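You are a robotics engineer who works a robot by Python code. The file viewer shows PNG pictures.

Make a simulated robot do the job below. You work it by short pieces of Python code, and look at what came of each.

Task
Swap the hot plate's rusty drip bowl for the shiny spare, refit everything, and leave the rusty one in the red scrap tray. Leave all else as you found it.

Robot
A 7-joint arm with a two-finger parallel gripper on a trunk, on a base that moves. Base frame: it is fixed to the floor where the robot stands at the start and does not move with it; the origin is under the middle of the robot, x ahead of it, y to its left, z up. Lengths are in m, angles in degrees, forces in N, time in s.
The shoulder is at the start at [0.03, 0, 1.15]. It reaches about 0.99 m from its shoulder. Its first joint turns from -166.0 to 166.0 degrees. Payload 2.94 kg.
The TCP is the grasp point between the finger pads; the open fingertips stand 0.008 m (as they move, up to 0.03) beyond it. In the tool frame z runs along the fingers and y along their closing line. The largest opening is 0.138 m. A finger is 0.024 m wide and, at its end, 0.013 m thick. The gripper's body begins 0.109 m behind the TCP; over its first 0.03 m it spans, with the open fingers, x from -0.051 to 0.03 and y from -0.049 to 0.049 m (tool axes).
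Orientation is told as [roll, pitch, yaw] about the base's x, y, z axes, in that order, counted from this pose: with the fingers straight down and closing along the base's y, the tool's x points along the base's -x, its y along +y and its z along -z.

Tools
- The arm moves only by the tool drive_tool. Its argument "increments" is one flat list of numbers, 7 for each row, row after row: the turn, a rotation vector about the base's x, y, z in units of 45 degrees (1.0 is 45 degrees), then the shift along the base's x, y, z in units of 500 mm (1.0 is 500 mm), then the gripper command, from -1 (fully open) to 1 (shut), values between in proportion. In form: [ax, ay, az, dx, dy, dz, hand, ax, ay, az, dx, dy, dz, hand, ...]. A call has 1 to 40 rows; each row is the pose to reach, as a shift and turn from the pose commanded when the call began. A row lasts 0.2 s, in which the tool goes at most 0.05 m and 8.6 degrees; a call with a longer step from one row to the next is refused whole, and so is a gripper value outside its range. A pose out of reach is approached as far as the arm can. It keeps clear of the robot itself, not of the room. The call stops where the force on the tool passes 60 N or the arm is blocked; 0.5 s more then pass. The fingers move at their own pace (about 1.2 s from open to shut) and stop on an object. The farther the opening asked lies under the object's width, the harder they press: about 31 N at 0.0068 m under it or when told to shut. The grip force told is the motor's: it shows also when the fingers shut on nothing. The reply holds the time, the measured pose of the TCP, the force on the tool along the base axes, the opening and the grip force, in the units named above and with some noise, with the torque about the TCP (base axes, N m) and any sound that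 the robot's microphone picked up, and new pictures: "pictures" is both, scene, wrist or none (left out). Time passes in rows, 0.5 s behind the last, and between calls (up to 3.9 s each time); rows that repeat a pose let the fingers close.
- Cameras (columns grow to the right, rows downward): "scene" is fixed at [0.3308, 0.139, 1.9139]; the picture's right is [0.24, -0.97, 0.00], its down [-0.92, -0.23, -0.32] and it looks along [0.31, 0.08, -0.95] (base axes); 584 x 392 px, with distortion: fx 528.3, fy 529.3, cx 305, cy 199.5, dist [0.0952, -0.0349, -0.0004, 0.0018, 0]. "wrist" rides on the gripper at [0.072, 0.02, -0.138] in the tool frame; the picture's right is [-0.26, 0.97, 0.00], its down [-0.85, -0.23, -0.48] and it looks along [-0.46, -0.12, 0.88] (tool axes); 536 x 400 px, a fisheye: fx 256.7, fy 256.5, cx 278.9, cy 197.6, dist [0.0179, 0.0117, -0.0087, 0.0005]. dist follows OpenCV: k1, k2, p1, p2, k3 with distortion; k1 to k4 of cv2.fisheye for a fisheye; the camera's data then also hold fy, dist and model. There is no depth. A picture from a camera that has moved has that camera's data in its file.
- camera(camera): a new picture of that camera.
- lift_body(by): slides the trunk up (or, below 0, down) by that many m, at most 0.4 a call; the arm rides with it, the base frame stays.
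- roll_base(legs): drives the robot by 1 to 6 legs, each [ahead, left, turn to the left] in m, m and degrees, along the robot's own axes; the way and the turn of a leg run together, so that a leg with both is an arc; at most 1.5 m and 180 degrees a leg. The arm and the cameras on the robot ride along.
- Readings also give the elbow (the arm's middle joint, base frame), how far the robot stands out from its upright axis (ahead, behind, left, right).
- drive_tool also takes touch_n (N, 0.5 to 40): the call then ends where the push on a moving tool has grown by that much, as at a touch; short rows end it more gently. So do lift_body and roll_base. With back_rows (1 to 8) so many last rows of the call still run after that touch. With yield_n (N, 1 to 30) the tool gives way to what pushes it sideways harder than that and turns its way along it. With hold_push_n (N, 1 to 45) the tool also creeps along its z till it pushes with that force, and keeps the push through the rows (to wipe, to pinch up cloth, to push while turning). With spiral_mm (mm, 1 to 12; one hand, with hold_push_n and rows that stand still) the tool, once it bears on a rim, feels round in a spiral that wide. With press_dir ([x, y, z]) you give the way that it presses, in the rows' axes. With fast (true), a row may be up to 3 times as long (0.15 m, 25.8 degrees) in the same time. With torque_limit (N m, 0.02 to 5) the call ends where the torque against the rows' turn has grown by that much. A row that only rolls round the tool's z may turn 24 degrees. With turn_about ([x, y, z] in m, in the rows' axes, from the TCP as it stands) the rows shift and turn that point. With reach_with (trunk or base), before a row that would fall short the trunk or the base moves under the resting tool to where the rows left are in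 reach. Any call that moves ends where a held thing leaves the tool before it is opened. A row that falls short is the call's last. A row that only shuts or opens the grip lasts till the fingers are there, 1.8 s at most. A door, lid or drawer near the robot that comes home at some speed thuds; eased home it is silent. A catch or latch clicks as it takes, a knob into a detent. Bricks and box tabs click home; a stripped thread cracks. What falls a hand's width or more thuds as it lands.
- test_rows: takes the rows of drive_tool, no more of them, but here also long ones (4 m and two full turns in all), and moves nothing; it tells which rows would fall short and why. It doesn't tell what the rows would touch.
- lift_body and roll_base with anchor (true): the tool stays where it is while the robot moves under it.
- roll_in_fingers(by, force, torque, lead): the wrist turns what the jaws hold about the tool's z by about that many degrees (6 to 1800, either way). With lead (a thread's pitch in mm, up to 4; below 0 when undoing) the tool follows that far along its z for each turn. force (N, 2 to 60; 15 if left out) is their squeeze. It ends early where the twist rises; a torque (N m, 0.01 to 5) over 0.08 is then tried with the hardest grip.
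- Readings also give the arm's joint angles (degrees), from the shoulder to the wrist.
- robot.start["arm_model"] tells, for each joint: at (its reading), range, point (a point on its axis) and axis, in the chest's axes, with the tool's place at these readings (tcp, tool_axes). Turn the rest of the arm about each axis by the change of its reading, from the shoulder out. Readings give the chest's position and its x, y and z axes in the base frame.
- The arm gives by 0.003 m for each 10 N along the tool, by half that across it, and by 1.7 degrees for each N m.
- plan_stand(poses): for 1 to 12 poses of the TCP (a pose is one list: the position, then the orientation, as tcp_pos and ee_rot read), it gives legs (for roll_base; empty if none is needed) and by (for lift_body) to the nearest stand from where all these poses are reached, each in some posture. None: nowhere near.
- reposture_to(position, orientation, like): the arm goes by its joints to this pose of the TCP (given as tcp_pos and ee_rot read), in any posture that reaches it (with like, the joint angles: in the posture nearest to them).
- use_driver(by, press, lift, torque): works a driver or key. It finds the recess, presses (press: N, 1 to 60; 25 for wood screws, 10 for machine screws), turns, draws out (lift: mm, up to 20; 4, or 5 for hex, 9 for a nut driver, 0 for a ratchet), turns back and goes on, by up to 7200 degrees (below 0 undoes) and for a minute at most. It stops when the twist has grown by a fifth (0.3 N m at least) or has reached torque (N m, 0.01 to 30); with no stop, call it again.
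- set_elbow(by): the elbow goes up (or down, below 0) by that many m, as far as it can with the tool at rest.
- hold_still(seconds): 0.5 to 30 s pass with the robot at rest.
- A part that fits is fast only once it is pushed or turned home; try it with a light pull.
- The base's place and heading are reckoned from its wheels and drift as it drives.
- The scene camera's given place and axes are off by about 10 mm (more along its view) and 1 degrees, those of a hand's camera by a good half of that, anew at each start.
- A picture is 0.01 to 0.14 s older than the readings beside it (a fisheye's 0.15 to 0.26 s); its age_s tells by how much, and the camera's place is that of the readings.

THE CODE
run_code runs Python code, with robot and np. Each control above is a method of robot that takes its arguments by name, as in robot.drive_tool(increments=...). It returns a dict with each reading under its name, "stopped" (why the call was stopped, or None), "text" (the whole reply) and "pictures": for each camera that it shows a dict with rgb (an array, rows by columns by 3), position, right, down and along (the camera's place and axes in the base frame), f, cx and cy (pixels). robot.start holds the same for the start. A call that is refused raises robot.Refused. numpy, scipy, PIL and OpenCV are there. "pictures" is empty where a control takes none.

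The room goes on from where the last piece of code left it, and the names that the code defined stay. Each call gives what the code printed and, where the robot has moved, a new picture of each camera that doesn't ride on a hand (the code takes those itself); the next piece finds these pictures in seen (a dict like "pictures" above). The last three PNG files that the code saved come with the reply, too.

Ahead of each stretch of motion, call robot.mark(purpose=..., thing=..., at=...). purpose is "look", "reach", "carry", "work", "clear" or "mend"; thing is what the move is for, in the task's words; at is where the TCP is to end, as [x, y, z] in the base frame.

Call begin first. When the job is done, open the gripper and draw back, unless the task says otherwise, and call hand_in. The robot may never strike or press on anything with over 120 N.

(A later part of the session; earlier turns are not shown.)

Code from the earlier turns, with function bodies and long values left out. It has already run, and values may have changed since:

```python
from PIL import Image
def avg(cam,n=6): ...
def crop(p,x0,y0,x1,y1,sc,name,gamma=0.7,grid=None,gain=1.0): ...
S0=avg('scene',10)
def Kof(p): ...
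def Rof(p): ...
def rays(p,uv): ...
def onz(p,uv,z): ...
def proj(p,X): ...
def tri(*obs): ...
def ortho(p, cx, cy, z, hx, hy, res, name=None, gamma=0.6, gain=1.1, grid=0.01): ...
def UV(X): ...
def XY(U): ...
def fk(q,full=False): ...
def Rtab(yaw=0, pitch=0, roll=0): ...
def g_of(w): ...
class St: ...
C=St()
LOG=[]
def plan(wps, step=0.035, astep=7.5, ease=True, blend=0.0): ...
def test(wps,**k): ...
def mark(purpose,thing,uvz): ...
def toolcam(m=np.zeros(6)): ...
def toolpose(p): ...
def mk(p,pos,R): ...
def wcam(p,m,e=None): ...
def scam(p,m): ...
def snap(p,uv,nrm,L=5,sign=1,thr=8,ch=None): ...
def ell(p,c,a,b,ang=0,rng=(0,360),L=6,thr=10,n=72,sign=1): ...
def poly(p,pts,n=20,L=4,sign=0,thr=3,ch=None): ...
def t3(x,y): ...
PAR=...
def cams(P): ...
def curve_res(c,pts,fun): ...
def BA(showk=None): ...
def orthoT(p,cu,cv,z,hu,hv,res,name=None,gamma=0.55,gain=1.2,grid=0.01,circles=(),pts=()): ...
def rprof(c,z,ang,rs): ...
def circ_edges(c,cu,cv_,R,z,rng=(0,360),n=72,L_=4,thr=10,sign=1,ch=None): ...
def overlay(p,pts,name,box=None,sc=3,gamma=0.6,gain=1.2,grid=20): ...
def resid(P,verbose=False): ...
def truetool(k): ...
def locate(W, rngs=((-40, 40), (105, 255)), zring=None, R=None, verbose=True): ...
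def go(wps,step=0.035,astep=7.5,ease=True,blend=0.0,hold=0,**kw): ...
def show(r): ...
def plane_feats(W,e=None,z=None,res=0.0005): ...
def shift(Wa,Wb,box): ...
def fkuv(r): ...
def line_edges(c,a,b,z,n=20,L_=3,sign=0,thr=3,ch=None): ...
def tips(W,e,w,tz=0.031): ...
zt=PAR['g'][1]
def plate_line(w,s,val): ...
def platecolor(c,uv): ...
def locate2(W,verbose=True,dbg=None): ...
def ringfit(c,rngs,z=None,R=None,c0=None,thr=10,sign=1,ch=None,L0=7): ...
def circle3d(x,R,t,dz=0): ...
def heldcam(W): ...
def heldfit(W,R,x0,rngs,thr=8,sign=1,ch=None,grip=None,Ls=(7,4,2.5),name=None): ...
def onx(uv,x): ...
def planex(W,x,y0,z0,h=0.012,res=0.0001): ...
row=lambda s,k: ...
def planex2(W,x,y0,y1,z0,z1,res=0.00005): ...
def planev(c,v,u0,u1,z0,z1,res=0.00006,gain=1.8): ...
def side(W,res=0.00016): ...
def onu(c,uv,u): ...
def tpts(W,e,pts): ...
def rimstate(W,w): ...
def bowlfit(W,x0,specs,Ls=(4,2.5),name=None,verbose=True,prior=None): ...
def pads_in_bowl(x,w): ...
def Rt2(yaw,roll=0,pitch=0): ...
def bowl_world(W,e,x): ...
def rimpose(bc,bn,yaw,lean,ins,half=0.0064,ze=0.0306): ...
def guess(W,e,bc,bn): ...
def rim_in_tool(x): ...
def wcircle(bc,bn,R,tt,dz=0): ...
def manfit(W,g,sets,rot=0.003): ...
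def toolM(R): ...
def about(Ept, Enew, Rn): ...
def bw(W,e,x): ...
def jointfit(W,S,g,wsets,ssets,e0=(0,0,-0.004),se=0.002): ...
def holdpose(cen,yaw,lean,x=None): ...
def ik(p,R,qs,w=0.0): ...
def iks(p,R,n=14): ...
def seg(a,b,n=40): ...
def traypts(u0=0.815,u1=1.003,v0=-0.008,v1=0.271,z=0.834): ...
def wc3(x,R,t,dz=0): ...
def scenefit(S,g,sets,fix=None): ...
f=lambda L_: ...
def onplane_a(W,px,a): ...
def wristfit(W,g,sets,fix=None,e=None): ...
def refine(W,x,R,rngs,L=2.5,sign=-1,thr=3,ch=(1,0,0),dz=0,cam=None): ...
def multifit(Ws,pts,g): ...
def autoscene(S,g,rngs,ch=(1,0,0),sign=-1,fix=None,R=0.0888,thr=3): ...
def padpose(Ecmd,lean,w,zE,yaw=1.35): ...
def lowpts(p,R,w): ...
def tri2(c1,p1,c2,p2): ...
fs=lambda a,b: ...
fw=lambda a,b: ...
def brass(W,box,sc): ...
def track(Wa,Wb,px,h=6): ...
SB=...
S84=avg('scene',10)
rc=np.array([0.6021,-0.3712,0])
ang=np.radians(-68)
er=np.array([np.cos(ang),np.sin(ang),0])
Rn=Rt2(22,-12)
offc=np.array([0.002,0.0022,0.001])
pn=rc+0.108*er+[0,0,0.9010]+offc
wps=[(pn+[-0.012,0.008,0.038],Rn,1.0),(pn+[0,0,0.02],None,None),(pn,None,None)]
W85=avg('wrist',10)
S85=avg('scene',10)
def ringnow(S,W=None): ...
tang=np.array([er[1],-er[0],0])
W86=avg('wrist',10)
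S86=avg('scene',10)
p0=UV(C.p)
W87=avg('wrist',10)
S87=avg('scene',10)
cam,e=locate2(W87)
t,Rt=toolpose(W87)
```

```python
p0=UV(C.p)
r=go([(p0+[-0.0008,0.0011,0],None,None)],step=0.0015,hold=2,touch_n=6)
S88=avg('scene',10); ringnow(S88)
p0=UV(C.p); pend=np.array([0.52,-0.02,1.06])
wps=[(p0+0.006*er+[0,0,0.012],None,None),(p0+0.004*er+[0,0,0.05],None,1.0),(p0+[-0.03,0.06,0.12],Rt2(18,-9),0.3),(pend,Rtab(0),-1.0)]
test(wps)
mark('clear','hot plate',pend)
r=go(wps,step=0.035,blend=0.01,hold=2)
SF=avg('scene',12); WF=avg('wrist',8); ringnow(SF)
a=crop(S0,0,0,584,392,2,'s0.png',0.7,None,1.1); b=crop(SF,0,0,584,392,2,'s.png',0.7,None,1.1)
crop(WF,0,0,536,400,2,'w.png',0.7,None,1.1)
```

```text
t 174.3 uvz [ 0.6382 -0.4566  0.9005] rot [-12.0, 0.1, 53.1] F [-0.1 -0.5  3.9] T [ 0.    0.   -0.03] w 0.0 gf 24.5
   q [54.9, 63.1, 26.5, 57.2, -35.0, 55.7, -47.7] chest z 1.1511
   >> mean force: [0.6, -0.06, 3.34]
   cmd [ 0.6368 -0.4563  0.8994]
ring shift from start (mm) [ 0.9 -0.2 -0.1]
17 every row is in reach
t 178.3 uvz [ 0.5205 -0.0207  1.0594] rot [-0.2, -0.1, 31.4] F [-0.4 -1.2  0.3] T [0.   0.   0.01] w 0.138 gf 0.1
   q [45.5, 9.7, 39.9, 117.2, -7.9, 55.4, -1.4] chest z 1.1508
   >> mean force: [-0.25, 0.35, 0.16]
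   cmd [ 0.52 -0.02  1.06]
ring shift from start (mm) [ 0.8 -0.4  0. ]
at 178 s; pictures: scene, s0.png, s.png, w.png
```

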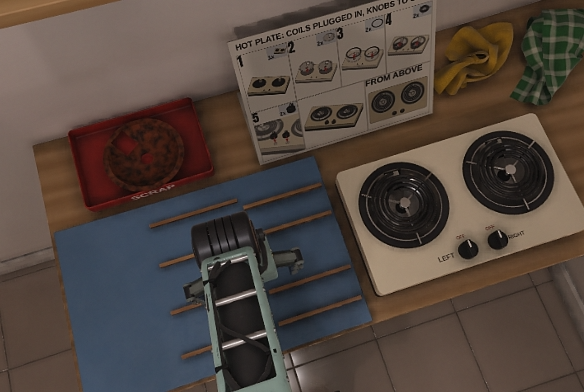

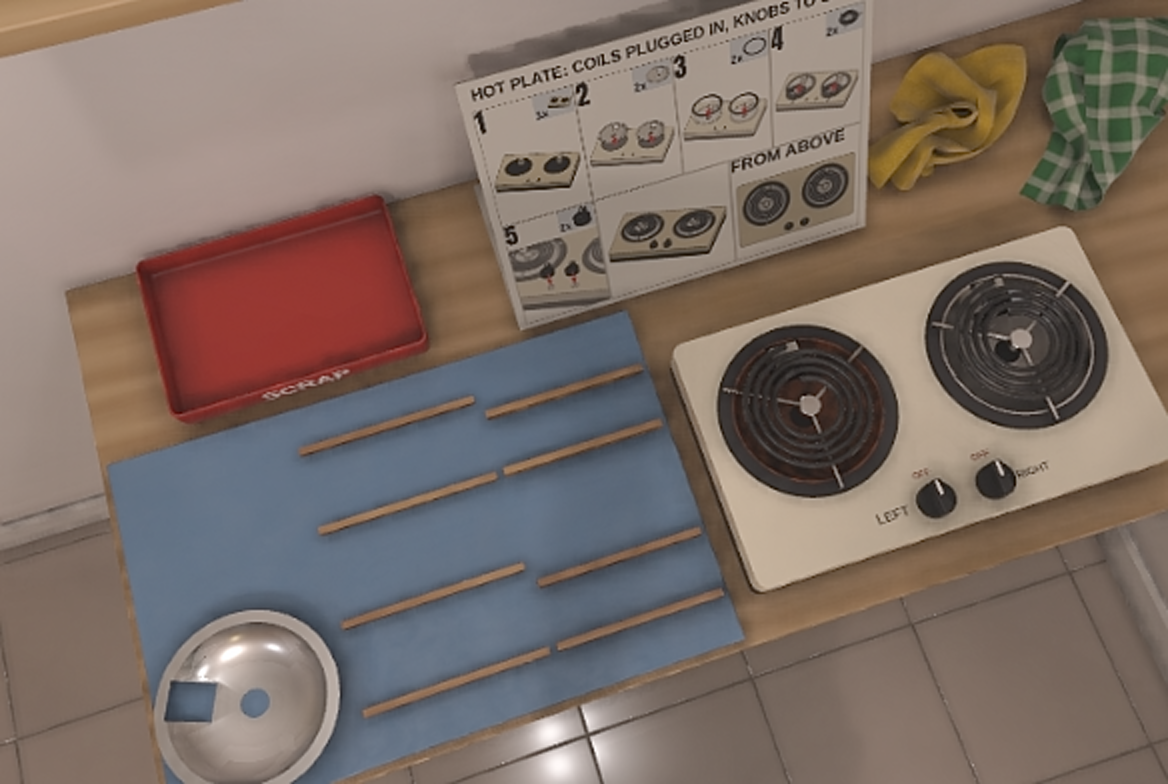

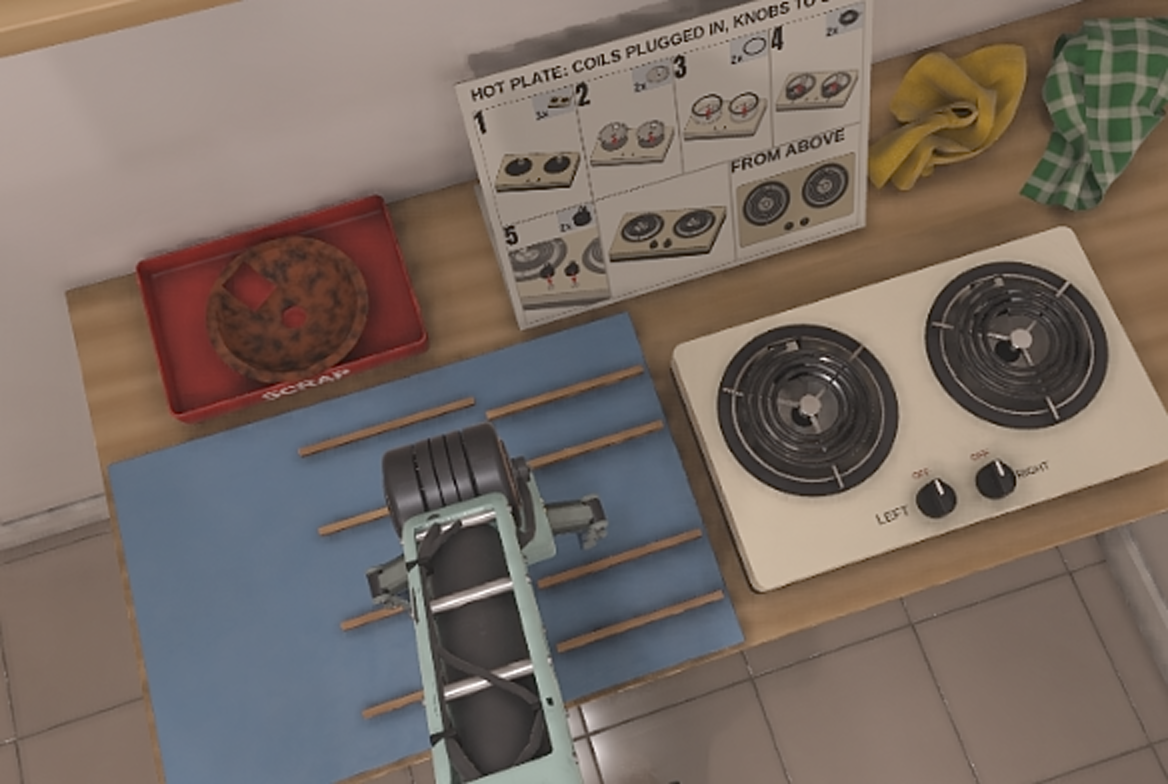

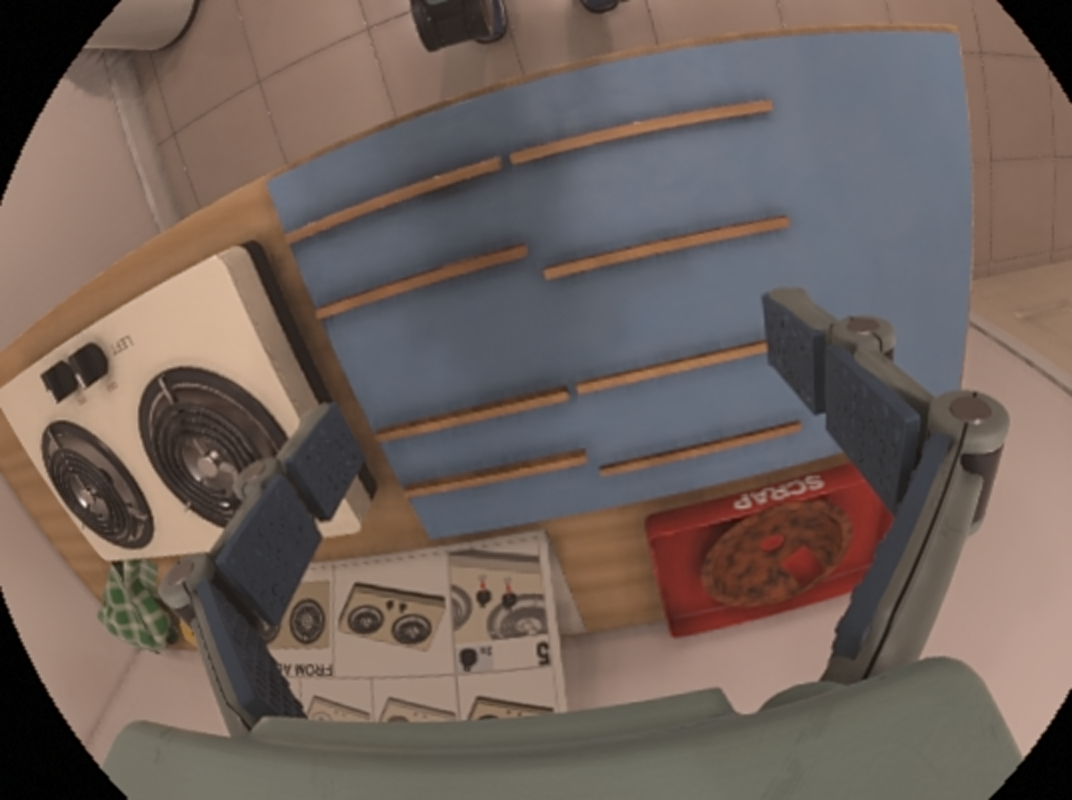

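```python
BB={'coil end':(383,168,402,180),'front arm':(412,230,426,246),'knobs':(455,226,512,262),'right burner':(465,135,550,210),'tray corner':(175,92,200,112),'tray corner2':(78,195,105,215),'card':(240,20,430,150),'cloths':(435,15,580,105)}
for k,b in BB.items(): print(k,shift(S0,SF,b))
print('coil since snap',shift(S84,SF,BB['coil end']))
a=orthoT(scam(S0,PAR['s']),0.585,-0.40,0.875,0.15,0.15,0.0004,None,gamma=0.6,gain=1.3,grid=0)
b=orthoT(scam(SF,PAR['s']),0.585,-0.40,0.875,0.15,0.15,0.0004,None,gamma=0.6,gain=1.3,grid=0)
Image.fromarray(np.hstack([a,b])).save('s.png')
print([(round(r_['time_s'],1),l) for r_ in LOG for l in r_['text'].split('\n') if l.startswith('heard')])
```

```text
coil end [-0.06 -0.12]
front arm [-0.28 -0.69]
knobs [-0.01 -0.01]
right burner [ 0.   -0.02]
tray corner [-0.34  0.17]
tray corner2 [ 0.07 -0.11]
card [-0.01 -0.  ]
cloths [0.05 0.  ]
coil since snap [-0.01  0.07]
[(6.8, 'heard: pop'), (7.3, 'heard: snap'), (9.4, 'heard: pop'), (11.4, 'heard: snap'), (16.4, 'heard: pop'), (163.2, 'heard: snap')]
at 178 s; pictures: s.png
```

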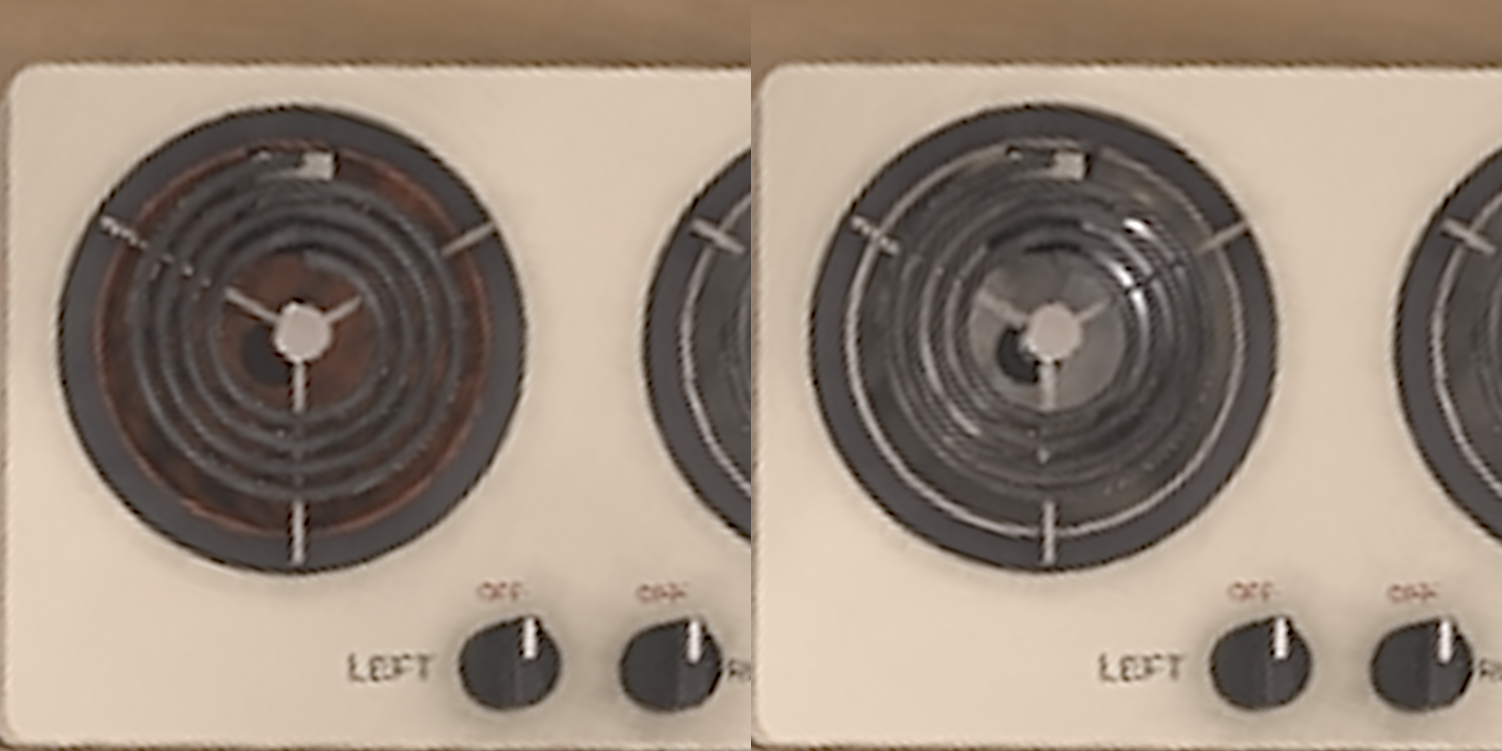

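Request:
hand_in()

```text
Handed in.
```

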